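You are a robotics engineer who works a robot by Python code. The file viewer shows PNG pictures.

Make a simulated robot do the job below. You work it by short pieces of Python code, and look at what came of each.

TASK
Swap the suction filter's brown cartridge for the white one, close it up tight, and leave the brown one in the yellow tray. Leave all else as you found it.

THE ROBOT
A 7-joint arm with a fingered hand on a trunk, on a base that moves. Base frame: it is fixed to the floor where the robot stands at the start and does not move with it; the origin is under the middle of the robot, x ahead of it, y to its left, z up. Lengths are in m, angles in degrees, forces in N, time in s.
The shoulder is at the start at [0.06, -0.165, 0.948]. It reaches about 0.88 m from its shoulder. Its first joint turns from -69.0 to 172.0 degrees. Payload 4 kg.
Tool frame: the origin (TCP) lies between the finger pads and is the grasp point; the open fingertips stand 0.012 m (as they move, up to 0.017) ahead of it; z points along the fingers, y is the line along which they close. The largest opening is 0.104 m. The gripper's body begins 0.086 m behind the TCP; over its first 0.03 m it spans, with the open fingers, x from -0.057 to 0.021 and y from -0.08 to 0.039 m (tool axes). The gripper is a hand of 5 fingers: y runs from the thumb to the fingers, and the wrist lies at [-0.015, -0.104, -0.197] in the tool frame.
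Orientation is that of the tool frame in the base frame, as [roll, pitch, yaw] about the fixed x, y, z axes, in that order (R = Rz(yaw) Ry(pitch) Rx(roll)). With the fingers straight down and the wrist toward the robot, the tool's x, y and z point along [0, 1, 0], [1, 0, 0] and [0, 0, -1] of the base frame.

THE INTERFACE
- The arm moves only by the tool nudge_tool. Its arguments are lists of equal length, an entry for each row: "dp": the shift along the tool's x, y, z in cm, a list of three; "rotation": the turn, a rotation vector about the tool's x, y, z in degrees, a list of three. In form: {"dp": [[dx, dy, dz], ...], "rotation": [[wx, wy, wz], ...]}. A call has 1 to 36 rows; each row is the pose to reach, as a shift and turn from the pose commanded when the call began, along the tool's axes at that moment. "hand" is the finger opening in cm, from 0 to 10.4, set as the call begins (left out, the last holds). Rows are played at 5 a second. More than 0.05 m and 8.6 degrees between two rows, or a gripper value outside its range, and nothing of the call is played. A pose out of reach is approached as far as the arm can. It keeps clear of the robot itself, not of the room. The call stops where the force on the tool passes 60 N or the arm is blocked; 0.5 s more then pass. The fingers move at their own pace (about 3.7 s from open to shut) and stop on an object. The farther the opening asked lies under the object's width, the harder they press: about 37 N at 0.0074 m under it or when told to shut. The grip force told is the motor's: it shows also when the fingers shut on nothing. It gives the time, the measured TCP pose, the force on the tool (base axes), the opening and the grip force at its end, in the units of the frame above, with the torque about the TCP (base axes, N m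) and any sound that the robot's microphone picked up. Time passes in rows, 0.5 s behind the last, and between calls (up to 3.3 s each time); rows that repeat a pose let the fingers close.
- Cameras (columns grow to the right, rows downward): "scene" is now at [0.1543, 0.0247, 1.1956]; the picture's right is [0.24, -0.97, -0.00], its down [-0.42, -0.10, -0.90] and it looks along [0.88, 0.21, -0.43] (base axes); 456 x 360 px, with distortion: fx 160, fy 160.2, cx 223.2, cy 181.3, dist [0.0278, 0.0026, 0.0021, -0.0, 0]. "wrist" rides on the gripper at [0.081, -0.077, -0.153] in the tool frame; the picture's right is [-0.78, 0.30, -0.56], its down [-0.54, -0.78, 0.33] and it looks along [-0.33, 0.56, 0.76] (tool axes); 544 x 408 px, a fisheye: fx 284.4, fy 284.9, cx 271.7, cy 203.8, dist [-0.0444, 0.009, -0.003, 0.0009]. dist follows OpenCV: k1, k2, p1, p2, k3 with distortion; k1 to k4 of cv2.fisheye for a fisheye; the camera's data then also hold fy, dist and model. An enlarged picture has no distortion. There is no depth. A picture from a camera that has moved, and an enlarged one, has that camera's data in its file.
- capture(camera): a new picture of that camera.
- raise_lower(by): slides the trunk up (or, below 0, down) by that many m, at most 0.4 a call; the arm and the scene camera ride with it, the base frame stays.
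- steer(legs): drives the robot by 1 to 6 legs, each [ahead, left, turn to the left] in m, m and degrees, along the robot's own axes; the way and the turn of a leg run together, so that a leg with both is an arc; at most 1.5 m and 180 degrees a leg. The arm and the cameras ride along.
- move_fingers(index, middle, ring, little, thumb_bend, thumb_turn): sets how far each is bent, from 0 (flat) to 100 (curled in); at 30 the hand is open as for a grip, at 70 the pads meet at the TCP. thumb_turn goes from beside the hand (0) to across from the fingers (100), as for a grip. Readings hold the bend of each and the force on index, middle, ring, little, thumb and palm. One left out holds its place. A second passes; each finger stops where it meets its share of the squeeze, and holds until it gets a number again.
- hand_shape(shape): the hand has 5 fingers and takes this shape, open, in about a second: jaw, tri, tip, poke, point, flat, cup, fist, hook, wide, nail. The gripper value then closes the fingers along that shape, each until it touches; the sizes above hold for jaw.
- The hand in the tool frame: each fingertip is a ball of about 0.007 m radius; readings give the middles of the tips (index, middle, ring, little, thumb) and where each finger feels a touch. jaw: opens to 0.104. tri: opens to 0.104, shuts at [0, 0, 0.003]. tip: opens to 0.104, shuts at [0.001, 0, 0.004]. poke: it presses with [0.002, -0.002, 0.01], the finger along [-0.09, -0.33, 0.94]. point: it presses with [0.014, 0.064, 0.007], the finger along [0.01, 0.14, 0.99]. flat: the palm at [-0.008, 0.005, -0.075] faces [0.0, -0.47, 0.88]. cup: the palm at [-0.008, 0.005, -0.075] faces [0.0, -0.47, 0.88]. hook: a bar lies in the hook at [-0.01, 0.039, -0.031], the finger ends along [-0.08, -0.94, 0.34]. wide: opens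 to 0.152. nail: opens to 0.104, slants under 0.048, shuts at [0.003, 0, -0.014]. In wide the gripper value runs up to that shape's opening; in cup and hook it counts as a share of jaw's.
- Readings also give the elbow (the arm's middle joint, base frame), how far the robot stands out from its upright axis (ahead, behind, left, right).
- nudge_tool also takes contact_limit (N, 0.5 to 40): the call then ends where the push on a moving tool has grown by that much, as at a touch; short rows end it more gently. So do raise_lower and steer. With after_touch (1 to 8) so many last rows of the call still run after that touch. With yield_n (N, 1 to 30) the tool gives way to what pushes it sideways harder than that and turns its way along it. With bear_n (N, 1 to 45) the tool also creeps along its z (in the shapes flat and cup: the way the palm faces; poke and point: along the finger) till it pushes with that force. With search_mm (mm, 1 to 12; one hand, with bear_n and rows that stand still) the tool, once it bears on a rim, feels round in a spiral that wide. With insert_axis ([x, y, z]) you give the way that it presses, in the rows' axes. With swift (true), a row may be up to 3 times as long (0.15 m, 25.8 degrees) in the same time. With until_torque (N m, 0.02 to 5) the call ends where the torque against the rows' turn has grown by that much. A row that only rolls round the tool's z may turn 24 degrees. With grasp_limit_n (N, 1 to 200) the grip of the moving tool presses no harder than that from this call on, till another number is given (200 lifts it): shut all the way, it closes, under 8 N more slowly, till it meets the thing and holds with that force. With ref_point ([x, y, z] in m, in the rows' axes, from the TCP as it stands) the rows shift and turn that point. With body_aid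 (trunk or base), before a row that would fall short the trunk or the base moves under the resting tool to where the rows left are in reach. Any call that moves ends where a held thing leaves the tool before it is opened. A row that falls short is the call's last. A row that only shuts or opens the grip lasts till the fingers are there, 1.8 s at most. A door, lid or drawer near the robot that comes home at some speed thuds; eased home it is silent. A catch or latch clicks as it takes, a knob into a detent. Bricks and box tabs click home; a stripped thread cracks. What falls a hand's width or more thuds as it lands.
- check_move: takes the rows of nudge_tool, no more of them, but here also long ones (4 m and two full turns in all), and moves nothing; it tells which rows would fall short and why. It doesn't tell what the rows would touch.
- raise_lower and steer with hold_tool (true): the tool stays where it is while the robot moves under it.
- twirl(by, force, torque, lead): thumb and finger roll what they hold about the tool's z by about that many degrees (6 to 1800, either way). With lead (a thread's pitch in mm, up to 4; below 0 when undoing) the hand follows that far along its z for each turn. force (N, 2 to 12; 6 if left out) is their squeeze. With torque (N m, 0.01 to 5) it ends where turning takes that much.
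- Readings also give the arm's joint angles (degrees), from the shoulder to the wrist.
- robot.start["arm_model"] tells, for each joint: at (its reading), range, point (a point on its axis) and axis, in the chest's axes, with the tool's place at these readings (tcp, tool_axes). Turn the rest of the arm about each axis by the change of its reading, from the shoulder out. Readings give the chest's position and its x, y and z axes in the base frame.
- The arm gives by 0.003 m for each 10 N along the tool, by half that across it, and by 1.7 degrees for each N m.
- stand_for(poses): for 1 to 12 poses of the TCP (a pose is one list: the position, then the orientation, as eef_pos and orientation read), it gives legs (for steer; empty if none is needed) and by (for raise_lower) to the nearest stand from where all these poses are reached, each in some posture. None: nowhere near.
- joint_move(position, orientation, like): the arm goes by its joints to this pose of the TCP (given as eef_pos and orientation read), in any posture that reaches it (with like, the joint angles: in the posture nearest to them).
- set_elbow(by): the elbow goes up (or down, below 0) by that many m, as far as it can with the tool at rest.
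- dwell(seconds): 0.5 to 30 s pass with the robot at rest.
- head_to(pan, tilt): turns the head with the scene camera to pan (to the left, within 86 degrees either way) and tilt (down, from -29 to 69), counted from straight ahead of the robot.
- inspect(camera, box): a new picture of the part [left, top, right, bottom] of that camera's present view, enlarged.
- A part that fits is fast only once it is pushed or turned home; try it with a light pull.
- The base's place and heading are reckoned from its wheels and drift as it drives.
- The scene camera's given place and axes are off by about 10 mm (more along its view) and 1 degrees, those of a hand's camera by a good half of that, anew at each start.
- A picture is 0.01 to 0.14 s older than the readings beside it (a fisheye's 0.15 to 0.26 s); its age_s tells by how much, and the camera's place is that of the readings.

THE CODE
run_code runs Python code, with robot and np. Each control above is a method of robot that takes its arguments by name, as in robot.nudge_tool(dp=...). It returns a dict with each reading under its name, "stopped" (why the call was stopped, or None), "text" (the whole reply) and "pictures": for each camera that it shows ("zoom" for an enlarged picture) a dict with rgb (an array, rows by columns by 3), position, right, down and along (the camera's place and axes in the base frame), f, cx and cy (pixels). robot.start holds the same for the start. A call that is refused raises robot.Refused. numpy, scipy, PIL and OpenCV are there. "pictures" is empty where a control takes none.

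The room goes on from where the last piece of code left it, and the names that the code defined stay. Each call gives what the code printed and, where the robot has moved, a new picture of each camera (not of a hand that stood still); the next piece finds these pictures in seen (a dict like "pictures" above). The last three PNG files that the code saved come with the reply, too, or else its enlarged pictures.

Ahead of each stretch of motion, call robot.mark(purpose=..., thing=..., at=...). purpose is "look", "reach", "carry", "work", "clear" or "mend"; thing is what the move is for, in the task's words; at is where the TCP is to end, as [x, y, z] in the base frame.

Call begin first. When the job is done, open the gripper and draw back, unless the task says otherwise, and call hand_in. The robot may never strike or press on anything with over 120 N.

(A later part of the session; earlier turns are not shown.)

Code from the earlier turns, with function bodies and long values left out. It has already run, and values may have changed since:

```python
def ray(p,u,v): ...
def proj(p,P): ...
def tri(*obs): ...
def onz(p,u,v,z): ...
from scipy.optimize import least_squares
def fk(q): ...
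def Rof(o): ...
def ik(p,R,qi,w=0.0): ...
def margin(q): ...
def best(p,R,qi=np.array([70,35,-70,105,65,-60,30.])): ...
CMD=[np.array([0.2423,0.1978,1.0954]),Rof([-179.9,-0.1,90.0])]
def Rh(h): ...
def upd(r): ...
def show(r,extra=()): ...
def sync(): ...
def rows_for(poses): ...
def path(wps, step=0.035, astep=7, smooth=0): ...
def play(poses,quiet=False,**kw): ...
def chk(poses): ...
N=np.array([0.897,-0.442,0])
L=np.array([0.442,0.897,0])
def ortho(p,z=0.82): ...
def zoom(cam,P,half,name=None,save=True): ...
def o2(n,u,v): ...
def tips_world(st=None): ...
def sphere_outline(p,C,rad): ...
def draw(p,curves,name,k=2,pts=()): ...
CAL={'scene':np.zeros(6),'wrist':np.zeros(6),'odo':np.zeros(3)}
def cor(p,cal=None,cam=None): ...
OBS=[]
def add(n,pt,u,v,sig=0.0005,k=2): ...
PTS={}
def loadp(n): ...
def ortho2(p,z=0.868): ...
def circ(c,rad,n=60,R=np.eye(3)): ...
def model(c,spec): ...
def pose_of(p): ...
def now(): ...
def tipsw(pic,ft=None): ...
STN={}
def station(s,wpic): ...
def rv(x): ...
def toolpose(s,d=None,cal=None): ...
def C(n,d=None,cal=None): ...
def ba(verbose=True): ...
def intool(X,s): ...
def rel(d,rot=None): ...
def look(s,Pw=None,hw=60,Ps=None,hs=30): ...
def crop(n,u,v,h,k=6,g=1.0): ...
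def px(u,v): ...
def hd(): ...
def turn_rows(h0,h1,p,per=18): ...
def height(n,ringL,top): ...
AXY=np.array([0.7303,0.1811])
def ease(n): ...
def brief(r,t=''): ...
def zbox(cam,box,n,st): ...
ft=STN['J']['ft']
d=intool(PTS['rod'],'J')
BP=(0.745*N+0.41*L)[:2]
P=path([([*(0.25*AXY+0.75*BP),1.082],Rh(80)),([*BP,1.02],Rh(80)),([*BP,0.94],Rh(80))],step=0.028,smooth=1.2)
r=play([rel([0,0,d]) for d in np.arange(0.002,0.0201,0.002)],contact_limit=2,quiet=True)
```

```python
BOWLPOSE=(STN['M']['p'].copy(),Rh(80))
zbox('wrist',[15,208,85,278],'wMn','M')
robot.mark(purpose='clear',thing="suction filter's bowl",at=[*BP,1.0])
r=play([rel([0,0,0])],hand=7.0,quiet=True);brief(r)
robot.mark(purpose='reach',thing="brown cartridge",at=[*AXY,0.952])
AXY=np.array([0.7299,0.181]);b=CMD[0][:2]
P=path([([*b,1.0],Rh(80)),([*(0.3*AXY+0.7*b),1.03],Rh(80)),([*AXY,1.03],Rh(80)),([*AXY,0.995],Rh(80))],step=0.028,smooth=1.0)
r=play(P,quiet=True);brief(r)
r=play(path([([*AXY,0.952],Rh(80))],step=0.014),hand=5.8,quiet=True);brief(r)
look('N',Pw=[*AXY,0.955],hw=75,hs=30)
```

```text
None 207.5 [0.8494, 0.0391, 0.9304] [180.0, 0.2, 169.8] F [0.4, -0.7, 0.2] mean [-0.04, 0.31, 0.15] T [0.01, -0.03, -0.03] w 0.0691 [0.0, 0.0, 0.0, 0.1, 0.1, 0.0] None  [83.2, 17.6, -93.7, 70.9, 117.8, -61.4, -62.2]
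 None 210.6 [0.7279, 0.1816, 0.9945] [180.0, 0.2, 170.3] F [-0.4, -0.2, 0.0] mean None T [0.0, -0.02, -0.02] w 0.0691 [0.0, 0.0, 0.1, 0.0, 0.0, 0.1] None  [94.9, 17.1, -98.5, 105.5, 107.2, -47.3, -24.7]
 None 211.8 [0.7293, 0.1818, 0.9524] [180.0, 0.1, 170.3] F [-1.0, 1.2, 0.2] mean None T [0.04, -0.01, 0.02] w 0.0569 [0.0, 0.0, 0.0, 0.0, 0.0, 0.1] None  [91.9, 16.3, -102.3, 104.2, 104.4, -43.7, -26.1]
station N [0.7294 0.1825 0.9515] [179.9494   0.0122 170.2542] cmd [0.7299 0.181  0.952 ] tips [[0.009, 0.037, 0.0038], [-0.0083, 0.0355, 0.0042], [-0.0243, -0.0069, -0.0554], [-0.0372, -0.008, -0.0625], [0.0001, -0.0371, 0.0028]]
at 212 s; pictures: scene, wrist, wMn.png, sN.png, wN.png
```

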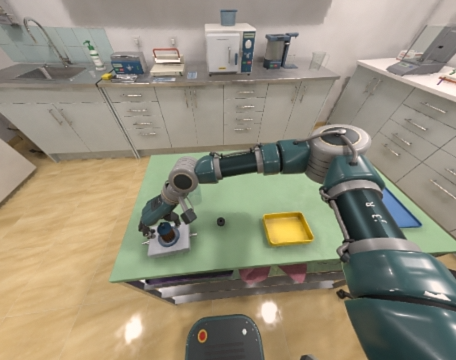

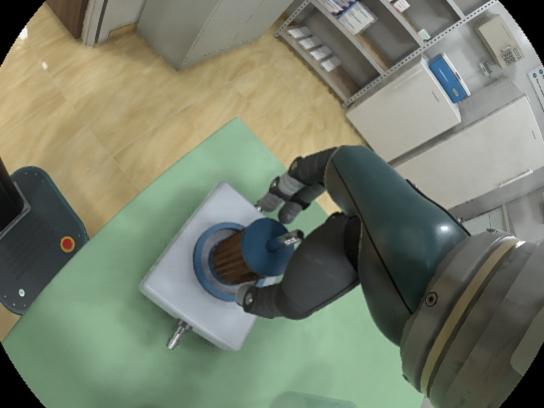

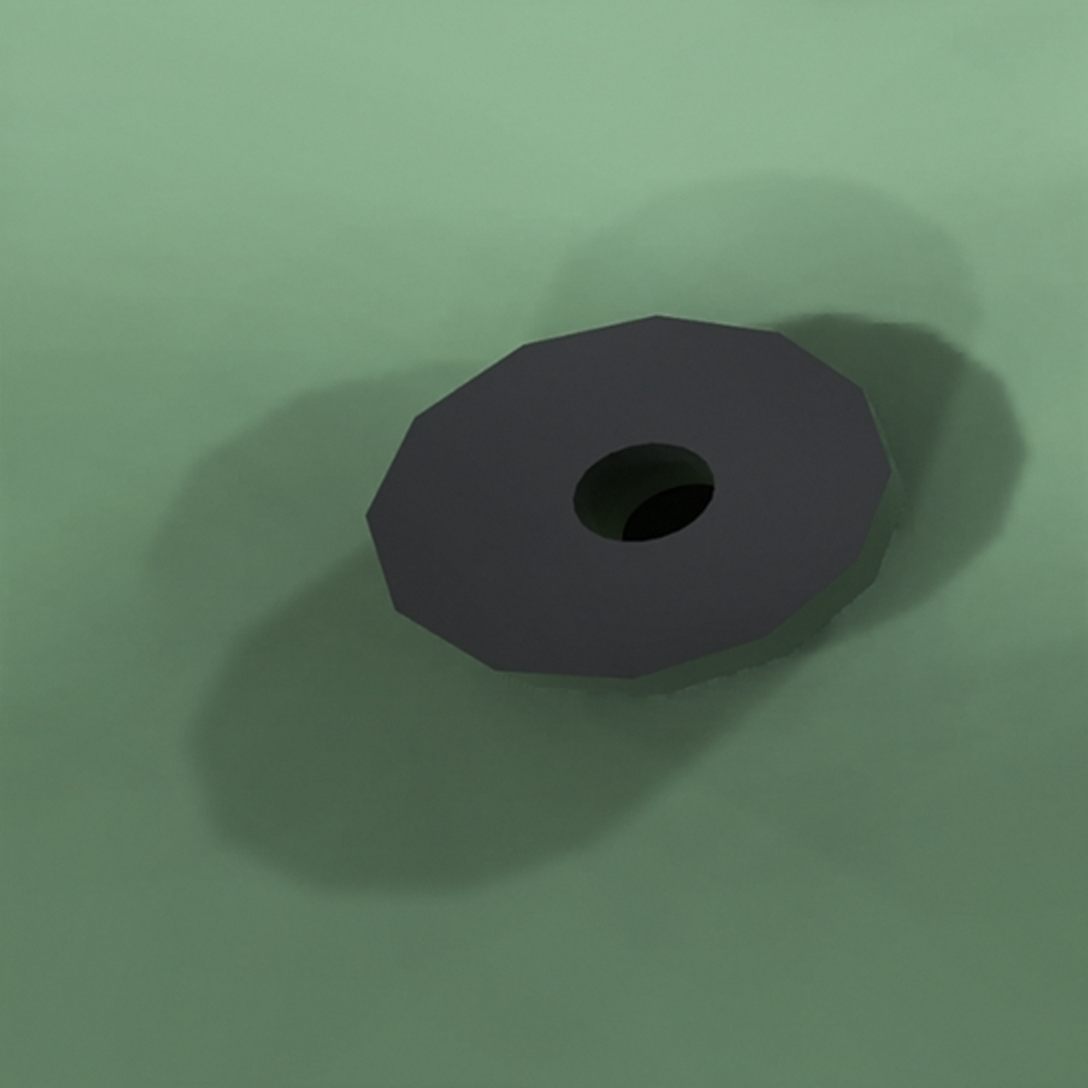

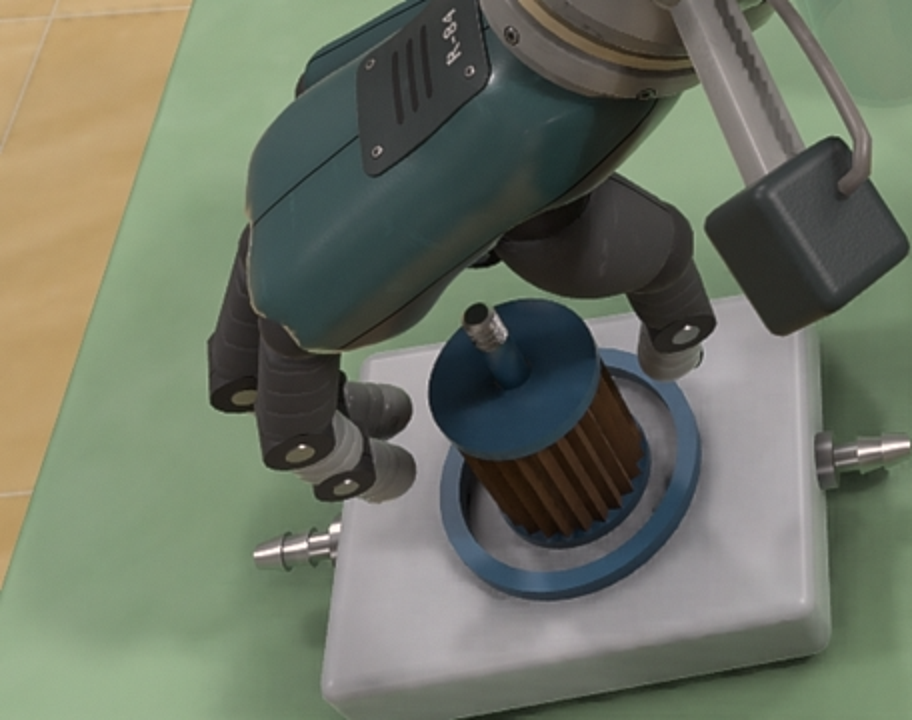

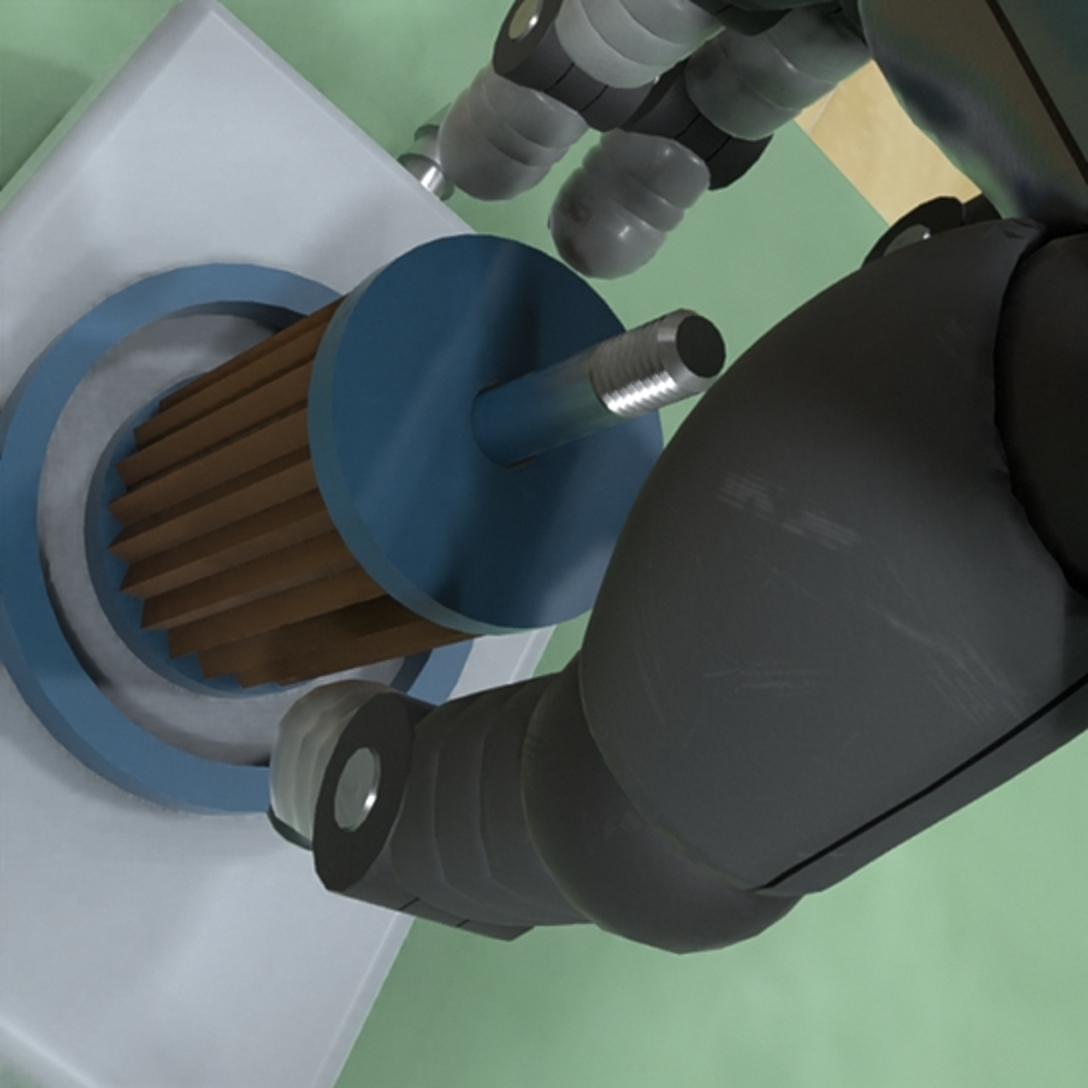

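```python
r=play([rel([0,0,0])],hand=0,grasp_limit_n=9,quiet=True);brief(r)
look('O',Pw=[*AXY,0.955],hw=75,hs=30)
robot.mark(purpose='carry',thing="brown cartridge",at=[0.555,-0.2,0.916])
r=play([rel([0,0,-d]) for d in (0.003,0.008,0.013)],contact_limit=6,quiet=True);brief(r)
if not r['stopped']:
    p=CMD[0];P=path([([p[0],p[1],1.056],Rh(80))],step=0.014)
    r=play(P,quiet=True);brief(r)
look('P',Pw=[*AXY,1.025],hw=75,Ps=[*AXY,1.02],hs=30)
zbox('scene',[250,200,326,260],'sPy','P');
```

```text
None 213.5 [0.7292, 0.1821, 0.9527] [179.9, 0.1, 170.3] F [-0.6, 0.3, 0.5] mean [-0.01, 0.31, 0.04] T [-0.01, 0.0, -0.01] w 0.035 [2.8, 4.0, 0.0, 0.0, 6.2, 0.1] [[0.0064, 0.0187, 0.0034], [-0.0077, 0.018, 0.0038], None, None, [0.0016, -0.021, 0.003]]  [91.9, 16.3, -102.2, 104.3, 104.4, -43.6, -26.1]
station O [0.7293 0.1828 0.9518] [179.8727   0.0233 170.2471] cmd [0.7299 0.181  0.952 ] tips [[0.0095, 0.024, 0.0038], [-0.0094, 0.0228, 0.0037], [-0.0249, -0.0073, -0.0604], [-0.0357, -0.0083, -0.0648], [0.0002, -0.0263, 0.0031]]
 None 214.6 [0.7295, 0.1798, 0.9648] [179.9, 0.1, 170.3] F [1.1, 1.0, -0.6] mean None T [0.04, -0.03, -0.01] w 0.0337 [4.2, 5.3, 0.1, 0.0, 7.5, 0.1] [[0.007, 0.0192, 0.0043], [-0.0079, 0.0187, 0.0042], None, None, [0.001, -0.0204, 0.0031]]  [92.8, 16.7, -101.0, 104.7, 105.4, -44.8, -25.8]
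 None 216.7 [0.7297, 0.1796, 1.0554] [179.9, 0.1, 170.3] F [0.0, -0.9, 0.4] mean None T [0.03, -0.01, 0.0] w 0.0324 [4.2, 5.0, 0.1, 0.0, 8.8, 0.1] [[0.0069, 0.0187, 0.0036], [-0.0067, 0.0176, 0.004], None, None, [0.001, -0.0208, 0.0032]]  [99.7, 17.5, -93.1, 104.6, 113.2, -53.0, -24.5]
station P [0.7302 0.1802 1.0559] [179.8691   0.0457 170.2746] cmd [0.7299 0.181  1.056 ] tips [[0.009, 0.0228, 0.0035], [-0.0094, 0.0228, 0.0037], [-0.0238, -0.0044, -0.0652], [-0.0365, -0.0066, -0.07], [0.0002, -0.0263, 0.0031]]
at 217 s; pictures: scene, wrist, sP.png, wP.png, sPy.png
```

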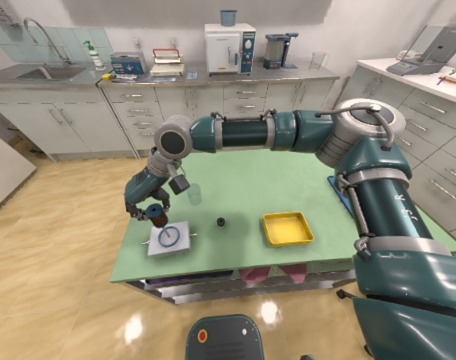

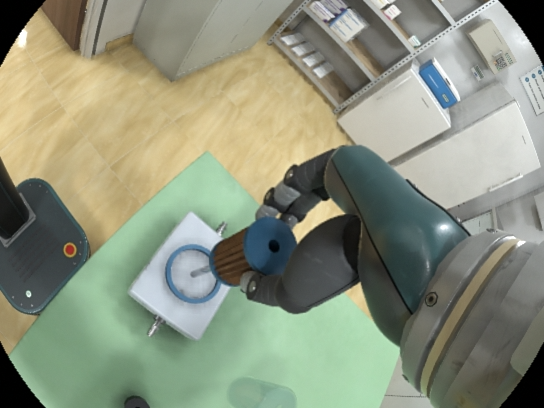

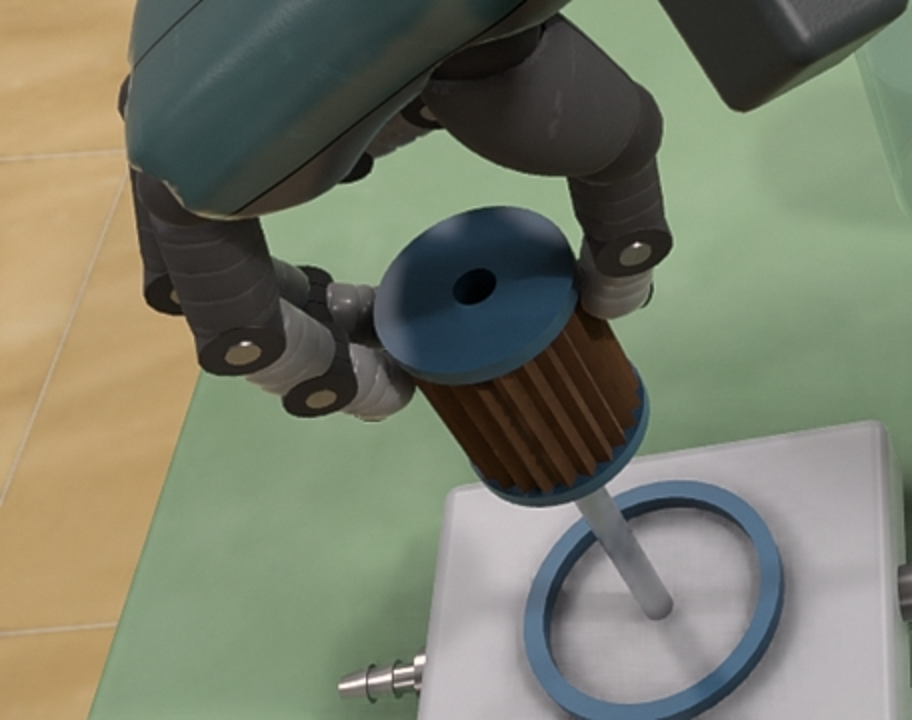

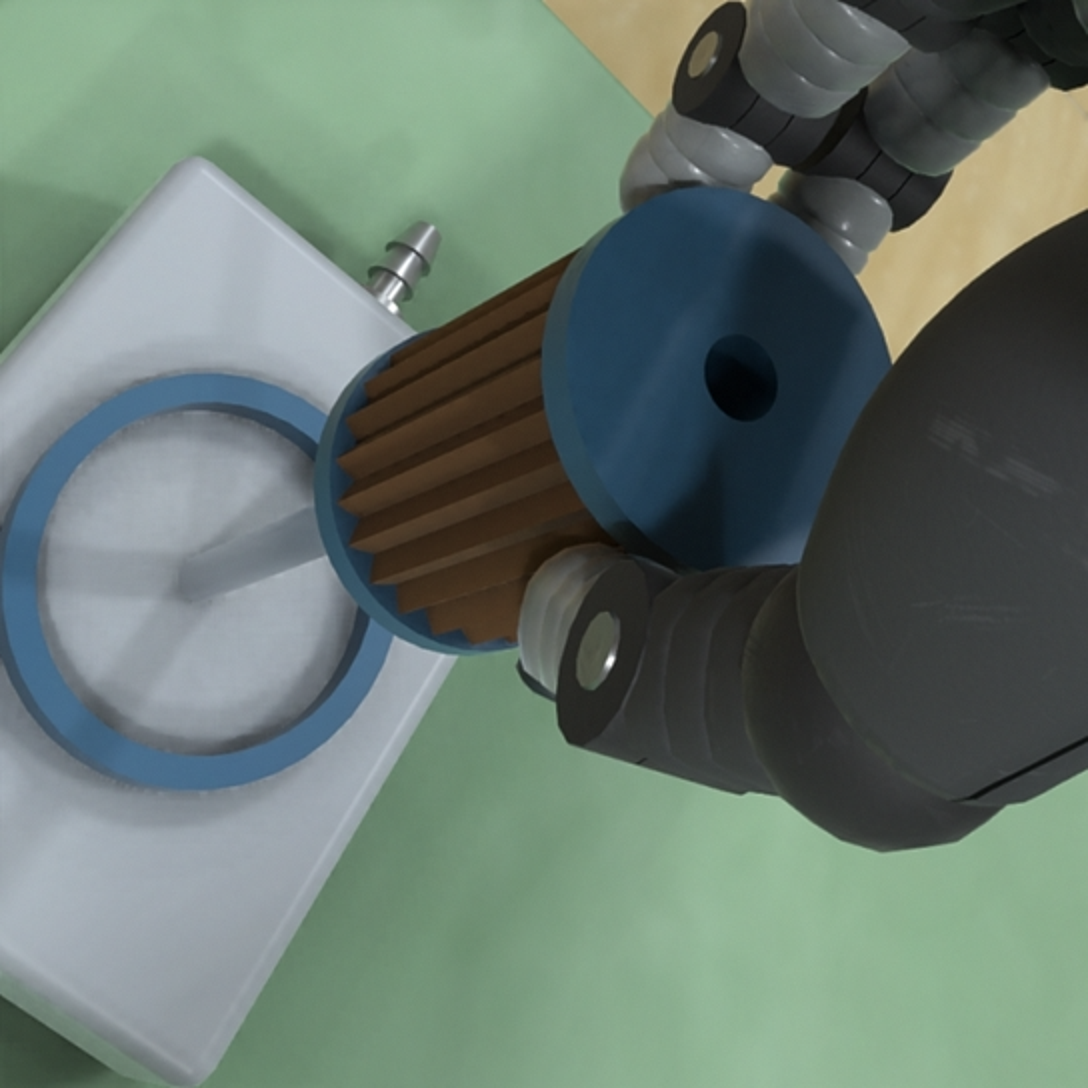

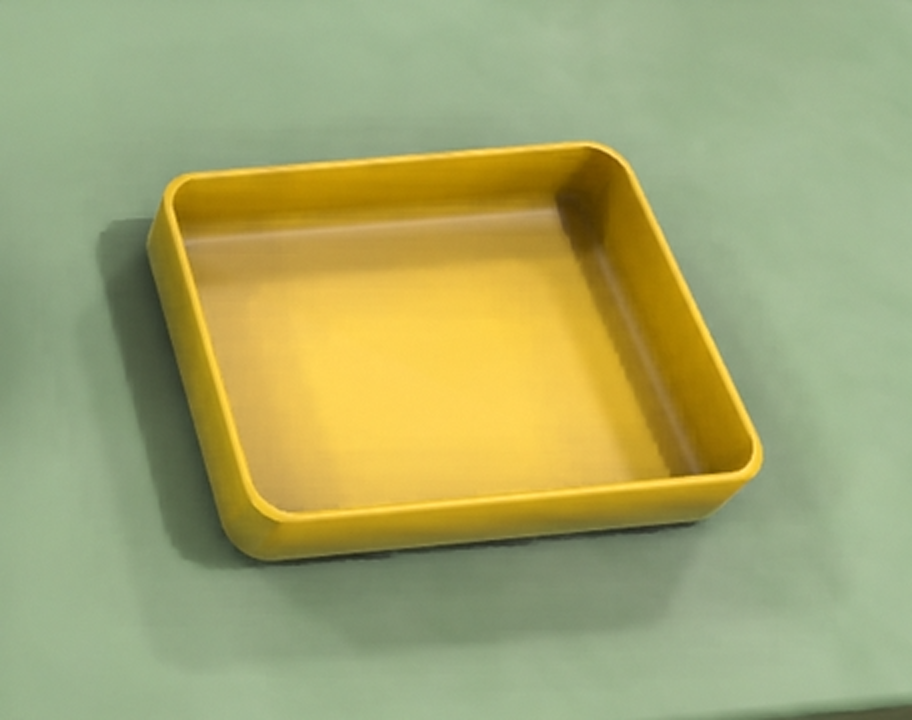

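```python
Q=np.array([onz(C('sPy'),*px(u,v),0.893) for u,v in [(160,178),(618,141),(770,475),(258,520)]]);print(Q);YP=Q.mean(0)[:2];print(YP)
robot.mark(purpose='carry',thing="brown cartridge",at=[*YP,0.916])
P=path([([*AXY,1.072],Rh(80)),([*(0.7*AXY+0.3*YP),1.07],Rh(65)),([*(0.1*AXY+0.9*YP),1.01],Rh(25)),([*YP,0.975],Rh(18)),([*YP,0.928],Rh(15))],step=0.032,smooth=1.0)
chk(P)
r=play(P,quiet=True);brief(r)
r=play([rel([0,0,d]) for d in np.arange(0.002,0.0221,0.002)],contact_limit=2,quiet=True);brief(r)
look('Q',Pw=[*YP,0.895],hw=110,Ps=[*YP,0.9],hs=36)
```

```text
[[ 0.6417 -0.1507  0.893 ]
 [ 0.5808 -0.2854  0.893 ]
 [ 0.4832 -0.2396  0.893 ]
 [ 0.5438 -0.1066  0.893 ]]
[ 0.5624 -0.1956]
19 rows: every row is in reach
fingertips at the last pose, as now bent (base frame): [[0.583, -0.182, 0.924], [0.588, -0.2, 0.924], [0.565, -0.223, 0.993], [0.567, -0.234, 0.998], [0.537, -0.204, 0.925]]
 None 220.8 [0.5622, -0.1979, 0.9283] [-179.8, -0.4, 105.2] F [0.3, -0.2, -0.7] mean None T [0.03, -0.03, 0.0] w 0.0324 [4.2, 5.0, 0.0, 0.1, 8.8, 0.0] [[0.0074, 0.0185, 0.0041], [-0.0073, 0.0184, 0.0038], None, None, [0.001, -0.0211, 0.0021]]  [91.7, 91.0, -108.5, 128.7, 81.4, -40.3, -3.0]
 stopped in row 7: the force on the tool changed by as much as was asked; the commanded pose now lies on the row's line, as far along as the tool got 222.8 [0.5628, -0.198, 0.9186] [-179.8, -0.4, 105.2] F [0.1, 0.0, -0.2] mean None T [-0.01, 0.01, 0.02] w 0.0335 [4.7, 4.8, 0.1, 0.0, 9.0, 0.1] [[0.0071, 0.0189, 0.004], [-0.0071, 0.0177, 0.004], None, None, [0.0001, -0.0223, 0.0034]]  [90.4, 90.3, -109.1, 128.2, 79.8, -38.6, -2.4]
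station Q [ 0.5625 -0.1977  0.9188] [-179.9133   -0.3699  105.2617] cmd [ 0.5628 -0.198   0.9186] tips [[0.009, 0.0228, 0.0035], [-0.0094, 0.0228, 0.0037], [-0.0238, -0.0044, -0.0652], [-0.0365, -0.0066, -0.07], [0.0002, -0.0263, 0.0031]]
at 223 s; pictures: scene, wrist, sQ.png, wQ.png
```

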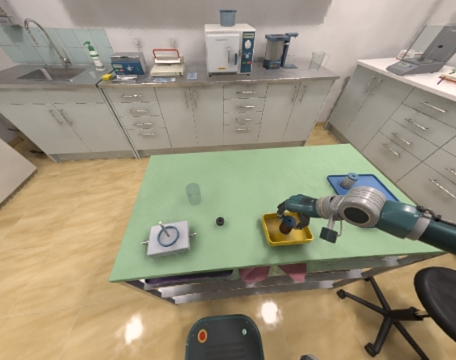

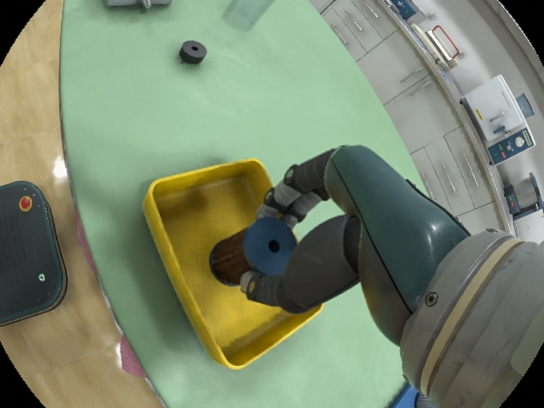

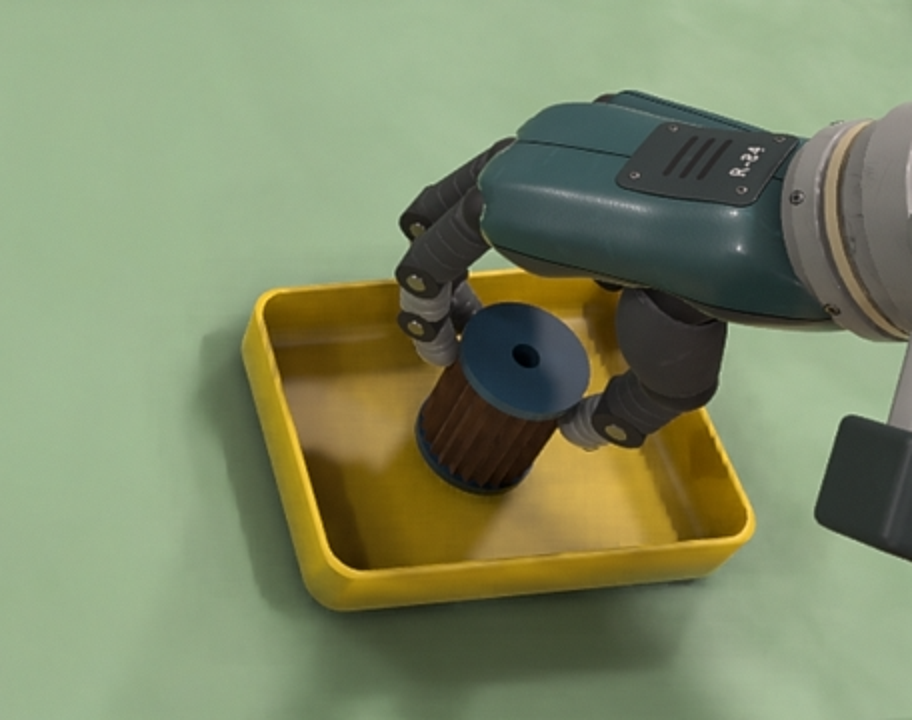

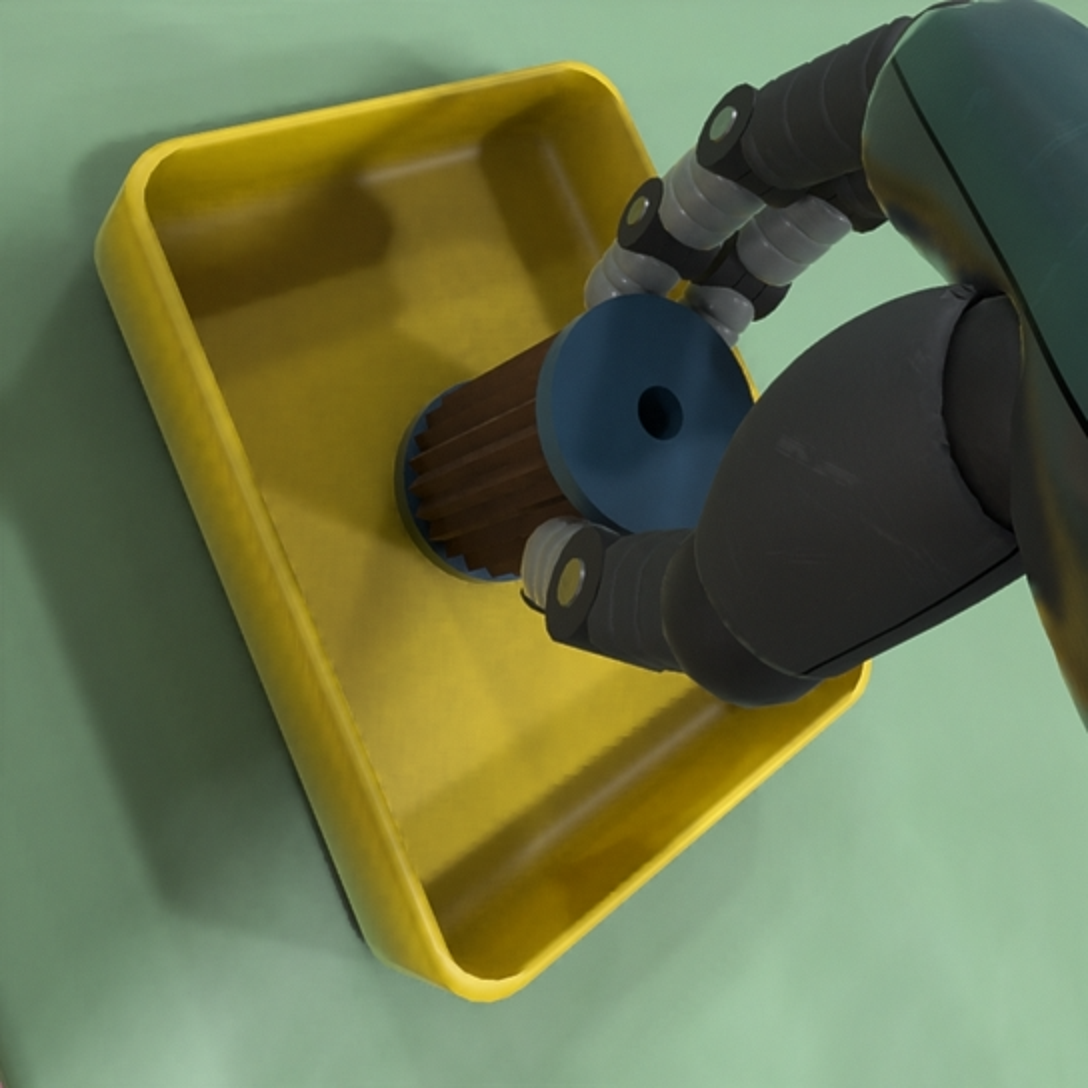

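```python
add('wQ','btop',660,412,0.0005);add('sQ','btop',525,355,0.0005)
add('sQ',STN['Q']['ft'][4],580,422,0.001)
add('wN','rod',701,346,0.0005);add('sN','rod',476,316,0.0005);add('wN','ctop',506,425,0.0006)
add('sP','bL',341,688,0.001);add('wP','bL',428,226,0.001);add('sP','ptop',474,286,0.0004);add('wP','ptop',741,378,0.0004)
ba(False)
WP=onz(C('sFw'),*px(518,282),0.927)[:2];print(WP,PTS['btop'],intool(PTS['btop'],'Q'),intool(PTS['ptop'],'P'))
robot.mark(purpose='clear',thing="brown cartridge",at=[*YP,0.97])
r=play([rel([0,0,0])],hand=6.0,quiet=True);brief(r)
robot.mark(purpose='reach',thing="white cartridge",at=[*WP,0.917])
b=CMD[0][:2];HW=-40
P=path([([*b,0.975],Rh(15)),([*(0.5*b+0.5*WP),0.995],Rh(-15)),([*WP,0.985],Rh(HW)),([*WP,0.952],Rh(HW))],step=0.032,smooth=0.9)
chk(P+[(np.array([*WP,0.915]),Rh(HW))])
r=play(P+[P[-1]],quiet=True);brief(r)
look('R',Pw=[*WP,0.925],hw=70,Ps=[*WP,0.92],hs=30)
```

```text
[ 0.5858 -0.5844] [ 0.5617 -0.1978  0.9292] [ 0.0001 -0.0009 -0.0104] [ 0.0001 -0.0009 -0.0101]
 None 224.5 [0.5629, -0.1979, 0.9188] [-179.8, -0.4, 105.2] F [1.6, -0.2, 0.0] mean [-0.08, 0.14, -0.17] T [0.02, 0.01, 0.03] w 0.0606 [0.0, 0.0, 0.0, 0.0, 0.0, 0.0] None  [90.4, 90.3, -109.1, 128.2, 79.8, -38.6, -2.4]
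19 rows: every row is in reach
fingertips at the last pose, as now bent (base frame): [[0.621, -0.6, 0.913], [0.609, -0.614, 0.913], [0.565, -0.598, 0.974], [0.556, -0.606, 0.98], [0.557, -0.558, 0.913]]
 None 229.4 [0.5851, -0.5834, 0.9558] [179.7, -0.1, 50.2] F [0.1, -0.9, -0.6] mean None T [-0.02, 0.06, -0.04] w 0.0606 [0.0, 0.0, 0.1, 0.0, 0.0, 0.1] None  [89.9, 74.3, -100.8, 63.2, 92.6, -42.7, 3.7]
station R [ 0.5851 -0.5831  0.9546] [179.6681  -0.1312  50.1576] cmd [ 0.5858 -0.5844  0.952 ] tips [[0.0098, 0.0373, 0.0042], [-0.0088, 0.0369, 0.0044], [-0.0244, -0.0068, -0.0553], [-0.0359, -0.0075, -0.0628], [-0.0001, -0.0392, 0.0027]]
at 229 s; pictures: scene, wrist, sR.png, wR.png
```

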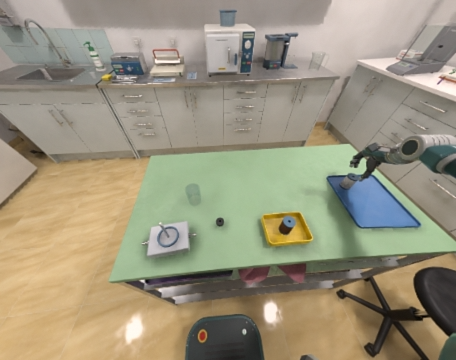

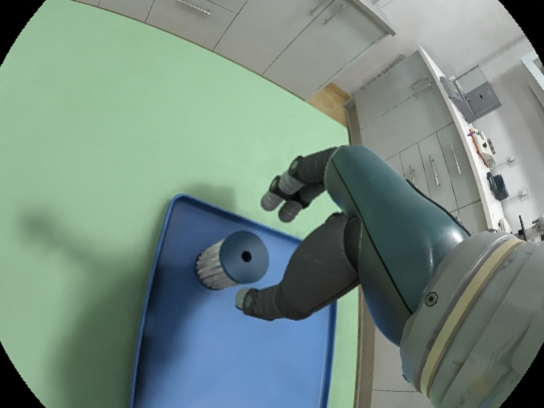

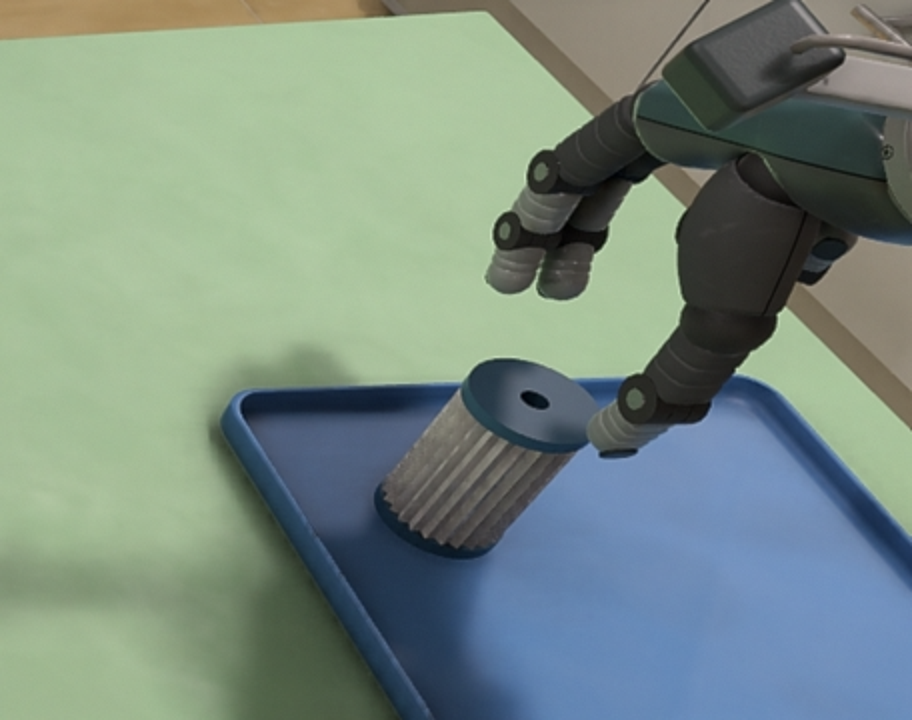

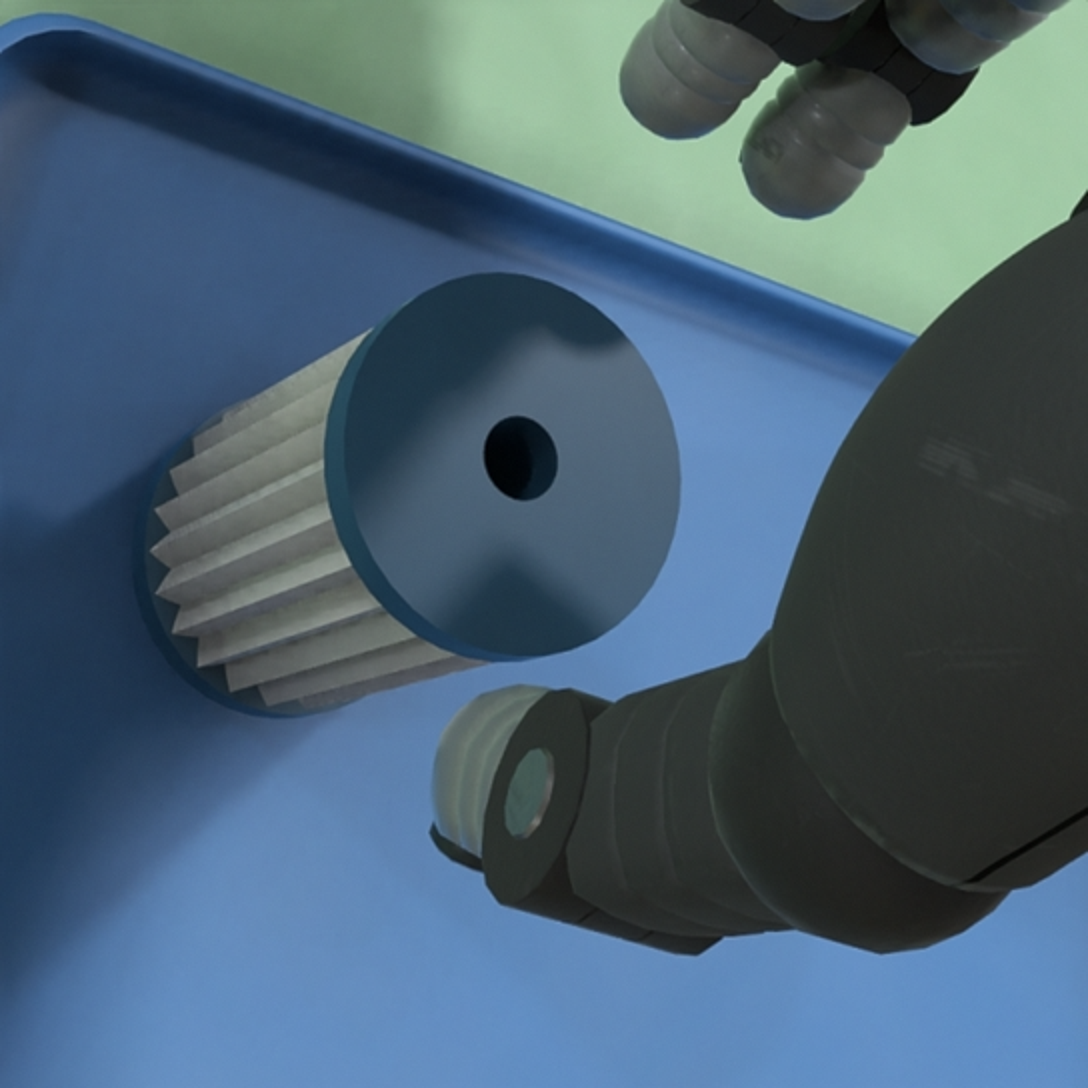

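```python
ft=STN['R']['ft']
add('wR','wtop',521,458,0.0004);add('sR','wtop',535,399,0.0005)
add('sR',ft[0],510,273,0.0008);add('sR',ft[1],563,280,0.0008);add('sR',ft[4],615,433,0.001);add('wR',ft[0],680,78,0.0007);add('wR',ft[1],801,160,0.0007)
ba();print(intool(PTS['wtop'],'R'))
from scipy.ndimage import map_coordinates,gaussian_filter
def edges(p,X,search=5,minc=3):
    im=gaussian_filter(np.array(p['rgb']).astype(float),(0.7,0.7,0));uv=proj(p,X);tg=np.gradient(uv,axis=0);nm=np.stack([tg[:,1],-tg[:,0]],1);nm/=np.linalg.norm(nm,axis=1)[:,None]
    s=np.arange(-search,search+0.01,0.25);out=[]
    for a,n in zip(uv,nm):
        q=a+s[:,None]*n
        if q.min()<1 or q[:,0].max()>im.shape[1]-2 or q[:,1].max()>im.shape[0]-2: continue
        g=np.sqrt(sum(np.gradient(map_coordinates(im[...,c],[q[:,1],q[:,0]],order=3,prefilter=False))**2 for c in range(3)))*4
        i=g.argmax()
        if g[i]>minc and 0<i<len(s)-1: out.append(q[i])
    return np.array(out)
def fitcirc(p,c,rad,R=np.eye(3),search=4,free_r=True,sel=None,E=None):
    # circle in the plane through c with normal R[:,2]; returns centre in that plane and radius
    c=np.array(c,float)
    for it in range(2):
        X=circ(c,rad,120,R);Ed=edges(p,X,search if it==0 else 2) if E is None else E
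        if sel is not None: Ed=np.array([e for e in Ed if sel(*(e*2))])
        Q=[]
        for u,v in Ed:
            o,d=ray(p,u,v);t=((c-o)@R[:,2])/(d@R[:,2]);Q.append((R.T@(o+t*d-c))[:2])
        Q=np.array(Q)
        s=least_squares(lambda x:np.linalg.norm(Q-x[:2],axis=1)-(rad+x[2]*free_r),[0,0,0],loss='cauchy',f_scale=0.0001,x_scale=0.001)
        c=c+R@[s.x[0],s.x[1],0];rad+=s.x[2]*free_r
    return c,rad,len(Q),int((np.abs(s.fun)<0.0002).sum())
for n,k in (('wN','ctop'),('wP','ptop'),('wQ','btop'),('wR','wtop'),('sP','ptop'),('sR','wtop')):
    c,rad,a,b=fitcirc(C(n),PTS[k],0.0205);print(n,c-PTS[k],round(rad,5),a,b)
```

```text
{'scene': array([-0.0058, -0.0116, -0.0046, -0.0042, -0.0147, -0.0138]), 'wrist': array([ 0.0039,  0.0036, -0.01  , -0.0007,  0.0035,  0.0034]), 'odo': array([-0.0056, -0.0021,  0.0018])}
res [('wB', 'nut', 1.7, 1.0), ('wB', 'bL', 2.3, 1.2), ('wB', 'cFR', -0.4, 1.3), ('wB', 't', 1.5, -0.0), ('sJ', 't', -1.1, 2.2), ('wR', 't', -1.3, -1.3)]
{'0': [0.1, -0.1, 0.3], 'A': [-0.4, 0.2, -0.1], 'B': [0.6, -0.7, -0.0], 'C': [-0.1, 0.3, 0.1], 'D': [-0.6, 0.5, -0.3], 'F': [-0.0, 0.1, -0.1], 'I': [-0.2, 0.0, -0.4], 'J': [-0.5, 0.2, -0.1], 'N': [1.3, -0.2, 0.8], 'P': [-0.4, -0.2, -0.3], 'Q': [0.1, 0.0, -0.0], 'R': [0.1, 0.0, 0.0]}
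bL [0.7597 0.2688 0.8795] [0.0007 0.0008 0.0016]
bR [0.6996 0.0949 0.8792] [0.0007 0.0006 0.0015]
btop [ 0.5615 -0.1977  0.9292] [0.0014 0.0012 0.0022]
cFR [0.7539 0.1064 0.8941] [0.0014 0.0008 0.0022]
ctop [0.7291 0.181  0.9615] [0.0009 0.0007 0.0011]
nut [0.7299 0.1813 0.9989] [0.0008 0.0005 0.0013]
ptop [0.7292 0.1789 1.0662] [0.0023 0.0012 0.0033]
rod [0.7293 0.181  0.9926] [0.0007 0.0006 0.001 ]
wtop [ 0.5846 -0.5827  0.9269] [0.0008 0.0014 0.0017]
[-0.0002 -0.0009  0.0278]
wN [-0.0004 -0.0001  0.    ] 0.02027 92 88
wP [-0.      0.0002  0.    ] 0.02073 77 76
wQ [-0.      0.0001  0.    ] 0.0207 83 80
wR [0.0001 0.0001 0.    ] 0.02113 117 116
sP [-0.0003 -0.      0.    ] 0.021 117 111
sR [-0.0004  0.0005  0.    ] 0.02099 105 79
at 229 s; pictures: none, as the robot has not moved
```

```python
OBS[:]=[o for o in OBS if o[0] not in('wN',) and not(o[0]=='wP' and o[1]=='bL')]
ba(False);print(PTS['rod'],PTS['ctop'],PTS['wtop'],CAL)
for n,k in (('wJ','ctop'),('wK','ctop'),('wO','ctop'),('wP','ptop'),('wQ','btop'),('wR','wtop'),('sO','ctop'),('sP','ptop'),('sR','wtop')):
    c,rad,a,b=fitcirc(C(n),PTS[k],0.0207,search=5);o=C(n)['position'];c2=o+(c-o)*0.0207/rad;print(n,c-PTS[k],round(rad,5),a,b,intool(c,n[1]),intool(c2,n[1]))
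c,rad,a,b=fitcirc(C('wR'),PTS['wtop'],0.0207);o=C('wR')['position'];WT=o+(c-o)*0.0207/rad
draw(C('wR'),model(WT,[(0,0.0207),(-0.063,0.0207),(0,0.0045)]),'a');
draw(C('wO'),model(PTS['ctop'],[(0,0.0207),(-0.063,0.0207),(0.031,0.003)]),'b');
```

```text
[0.7298 0.1809 0.993 ] [0.7299 0.1811 0.9618] [ 0.5846 -0.5827  0.9268] {'scene': array([-0.0062, -0.0116, -0.0044, -0.0037, -0.0143, -0.0131]), 'wrist': array([ 0.0035,  0.0035, -0.0099, -0.0012,  0.0054,  0.004 ]), 'odo': array([-0.0048, -0.0018,  0.0021])}
wJ [-0.0005 -0.0005  0.    ] 0.02096 106 98 [ 0.0007 -0.0007  0.0627] [ 0.0017 -0.0017  0.0599]
wK [0.0004 0.0001 0.    ] 0.02099 93 88 [-0.0003  0.0012  0.0067] [0.0008 0.     0.0044]
wO [-0.0007  0.0014  0.    ] 0.02089 79 74 [ 0.     -0.0003 -0.01  ] [ 0.0008 -0.0011 -0.0114]
wP [-0.      0.0001  0.    ] 0.02065 77 76 [ 0.0009 -0.0014 -0.0113] [ 0.0007 -0.0012 -0.0109]
wQ [-0.0001  0.0001  0.    ] 0.0207 83 81 [ 0.0004 -0.001  -0.0104] [ 0.0004 -0.001  -0.0104]
wR [0.0001 0.0001 0.    ] 0.02113 117 116 [ 0.     -0.0008  0.0278] [ 0.0016 -0.0025  0.024 ]
sO [-0.0007 -0.0005  0.    ] 0.02097 94 85 [-0.0002 -0.0022 -0.01  ] [ 0.0033 -0.0034 -0.016 ]
sP [-0.0002 -0.      0.    ] 0.02094 116 110 [ 0.0011 -0.0016 -0.0113] [ 0.0043 -0.0027 -0.0155]
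sR [-0.0004  0.0005  0.    ] 0.02101 106 79 [-0.     -0.0015  0.0278] [ 0.0067 -0.0098  0.0203]
at 229 s; pictures: a.png, b.png
```

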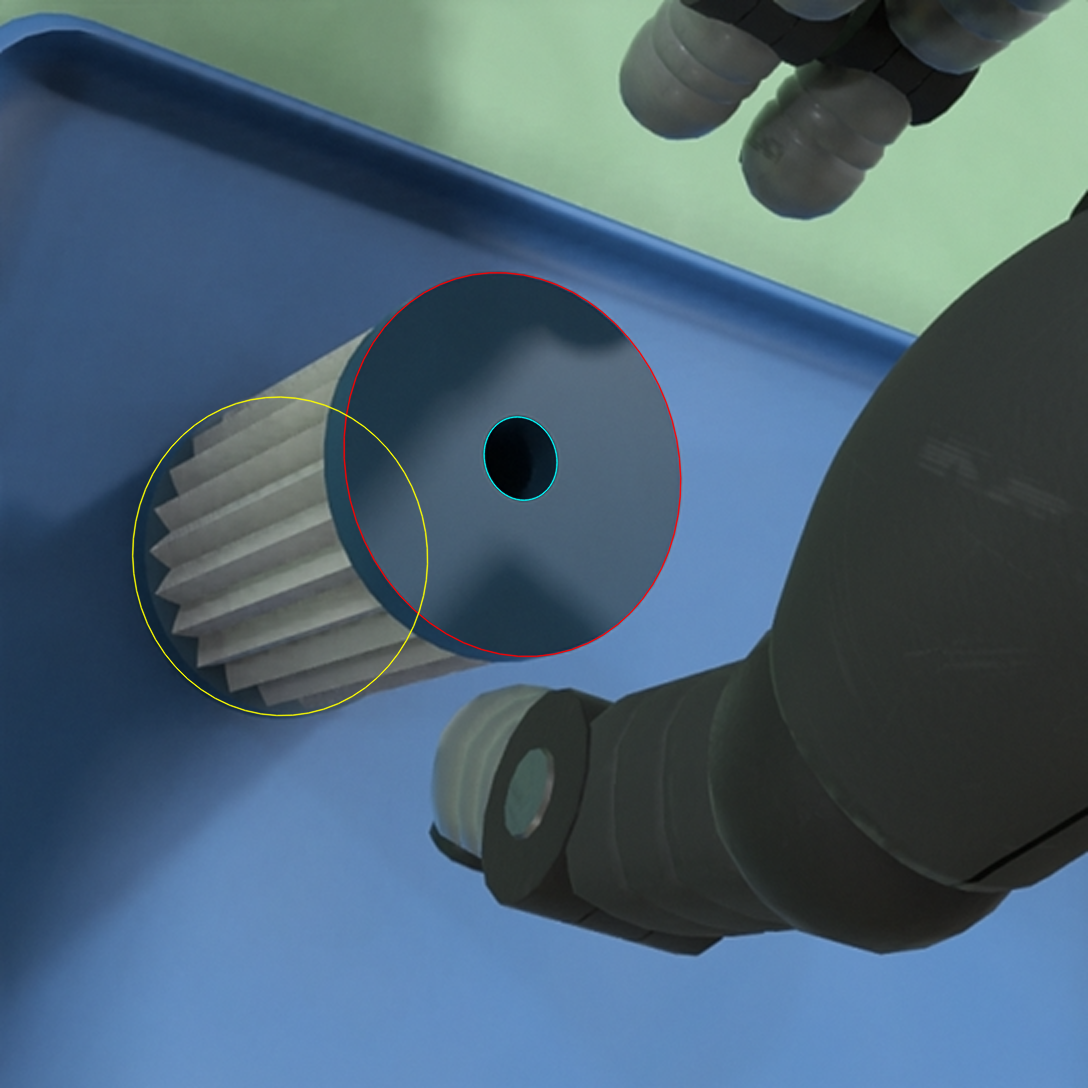

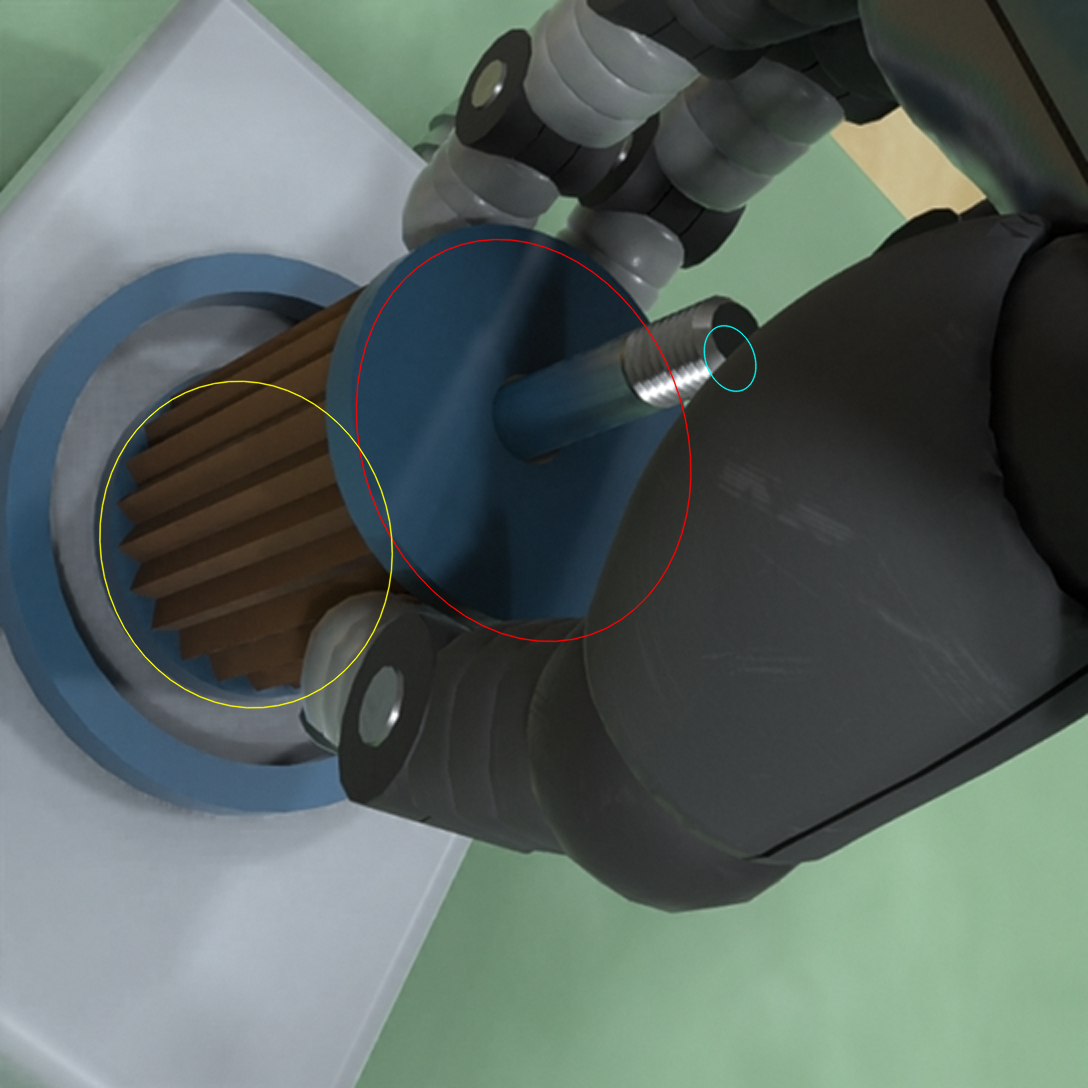

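```python
RC=0.02095
WT=o+(c-o)*RC/rad;a,R=toolpose('R');d=WT-R@[0,-0.0007,-0.010]-a;print(d)
r=play(path([(CMD[0]+d,Rh(HW))],step=0.013),hand=5.4,quiet=True);brief(r)
r=play([rel([0,0,0])]*2,hand=0,grasp_limit_n=9,quiet=True);brief(r)
look('S',Pw=[*WP,0.915],hw=75,Ps=[*WP,0.92],hs=30)
```

```text
[ 0.0001  0.0009 -0.0362]
 None 230.6 [0.586, -0.5835, 0.9173] [179.7, -0.2, 50.2] F [0.5, 0.0, 0.4] mean None T [-0.01, 0.0, 0.02] w 0.0546 [0.0, 0.0, 0.0, 0.0, 0.0, 0.0] None  [84.7, 73.0, -100.9, 61.4, 94.5, -37.7, 3.0]
 None 232.5 [0.5866, -0.5835, 0.9172] [179.7, -0.1, 50.2] F [-0.7, -0.2, 0.2] mean [0.06, 0.01, 0.19] T [0.0, 0.02, -0.04] w 0.0343 [3.1, 3.1, 0.0, 0.0, 6.1, 0.0] [[0.0074, 0.0191, 0.0036], [-0.0067, 0.0199, 0.0039], None, None, [0.0004, -0.0201, 0.0028]]  [84.7, 72.9, -100.9, 61.3, 94.4, -37.7, 3.1]
station S [ 0.5866 -0.584   0.9174] [179.5819  -0.1166  50.2219] cmd [ 0.5859 -0.5834  0.9158] tips [[0.009, 0.024, 0.0035], [-0.0087, 0.0252, 0.0037], [-0.0252, -0.0066, -0.0616], [-0.0363, -0.0071, -0.0672], [-0.0002, -0.0264, 0.0027]]
at 233 s; pictures: scene, wrist, sS.png, wS.png
```

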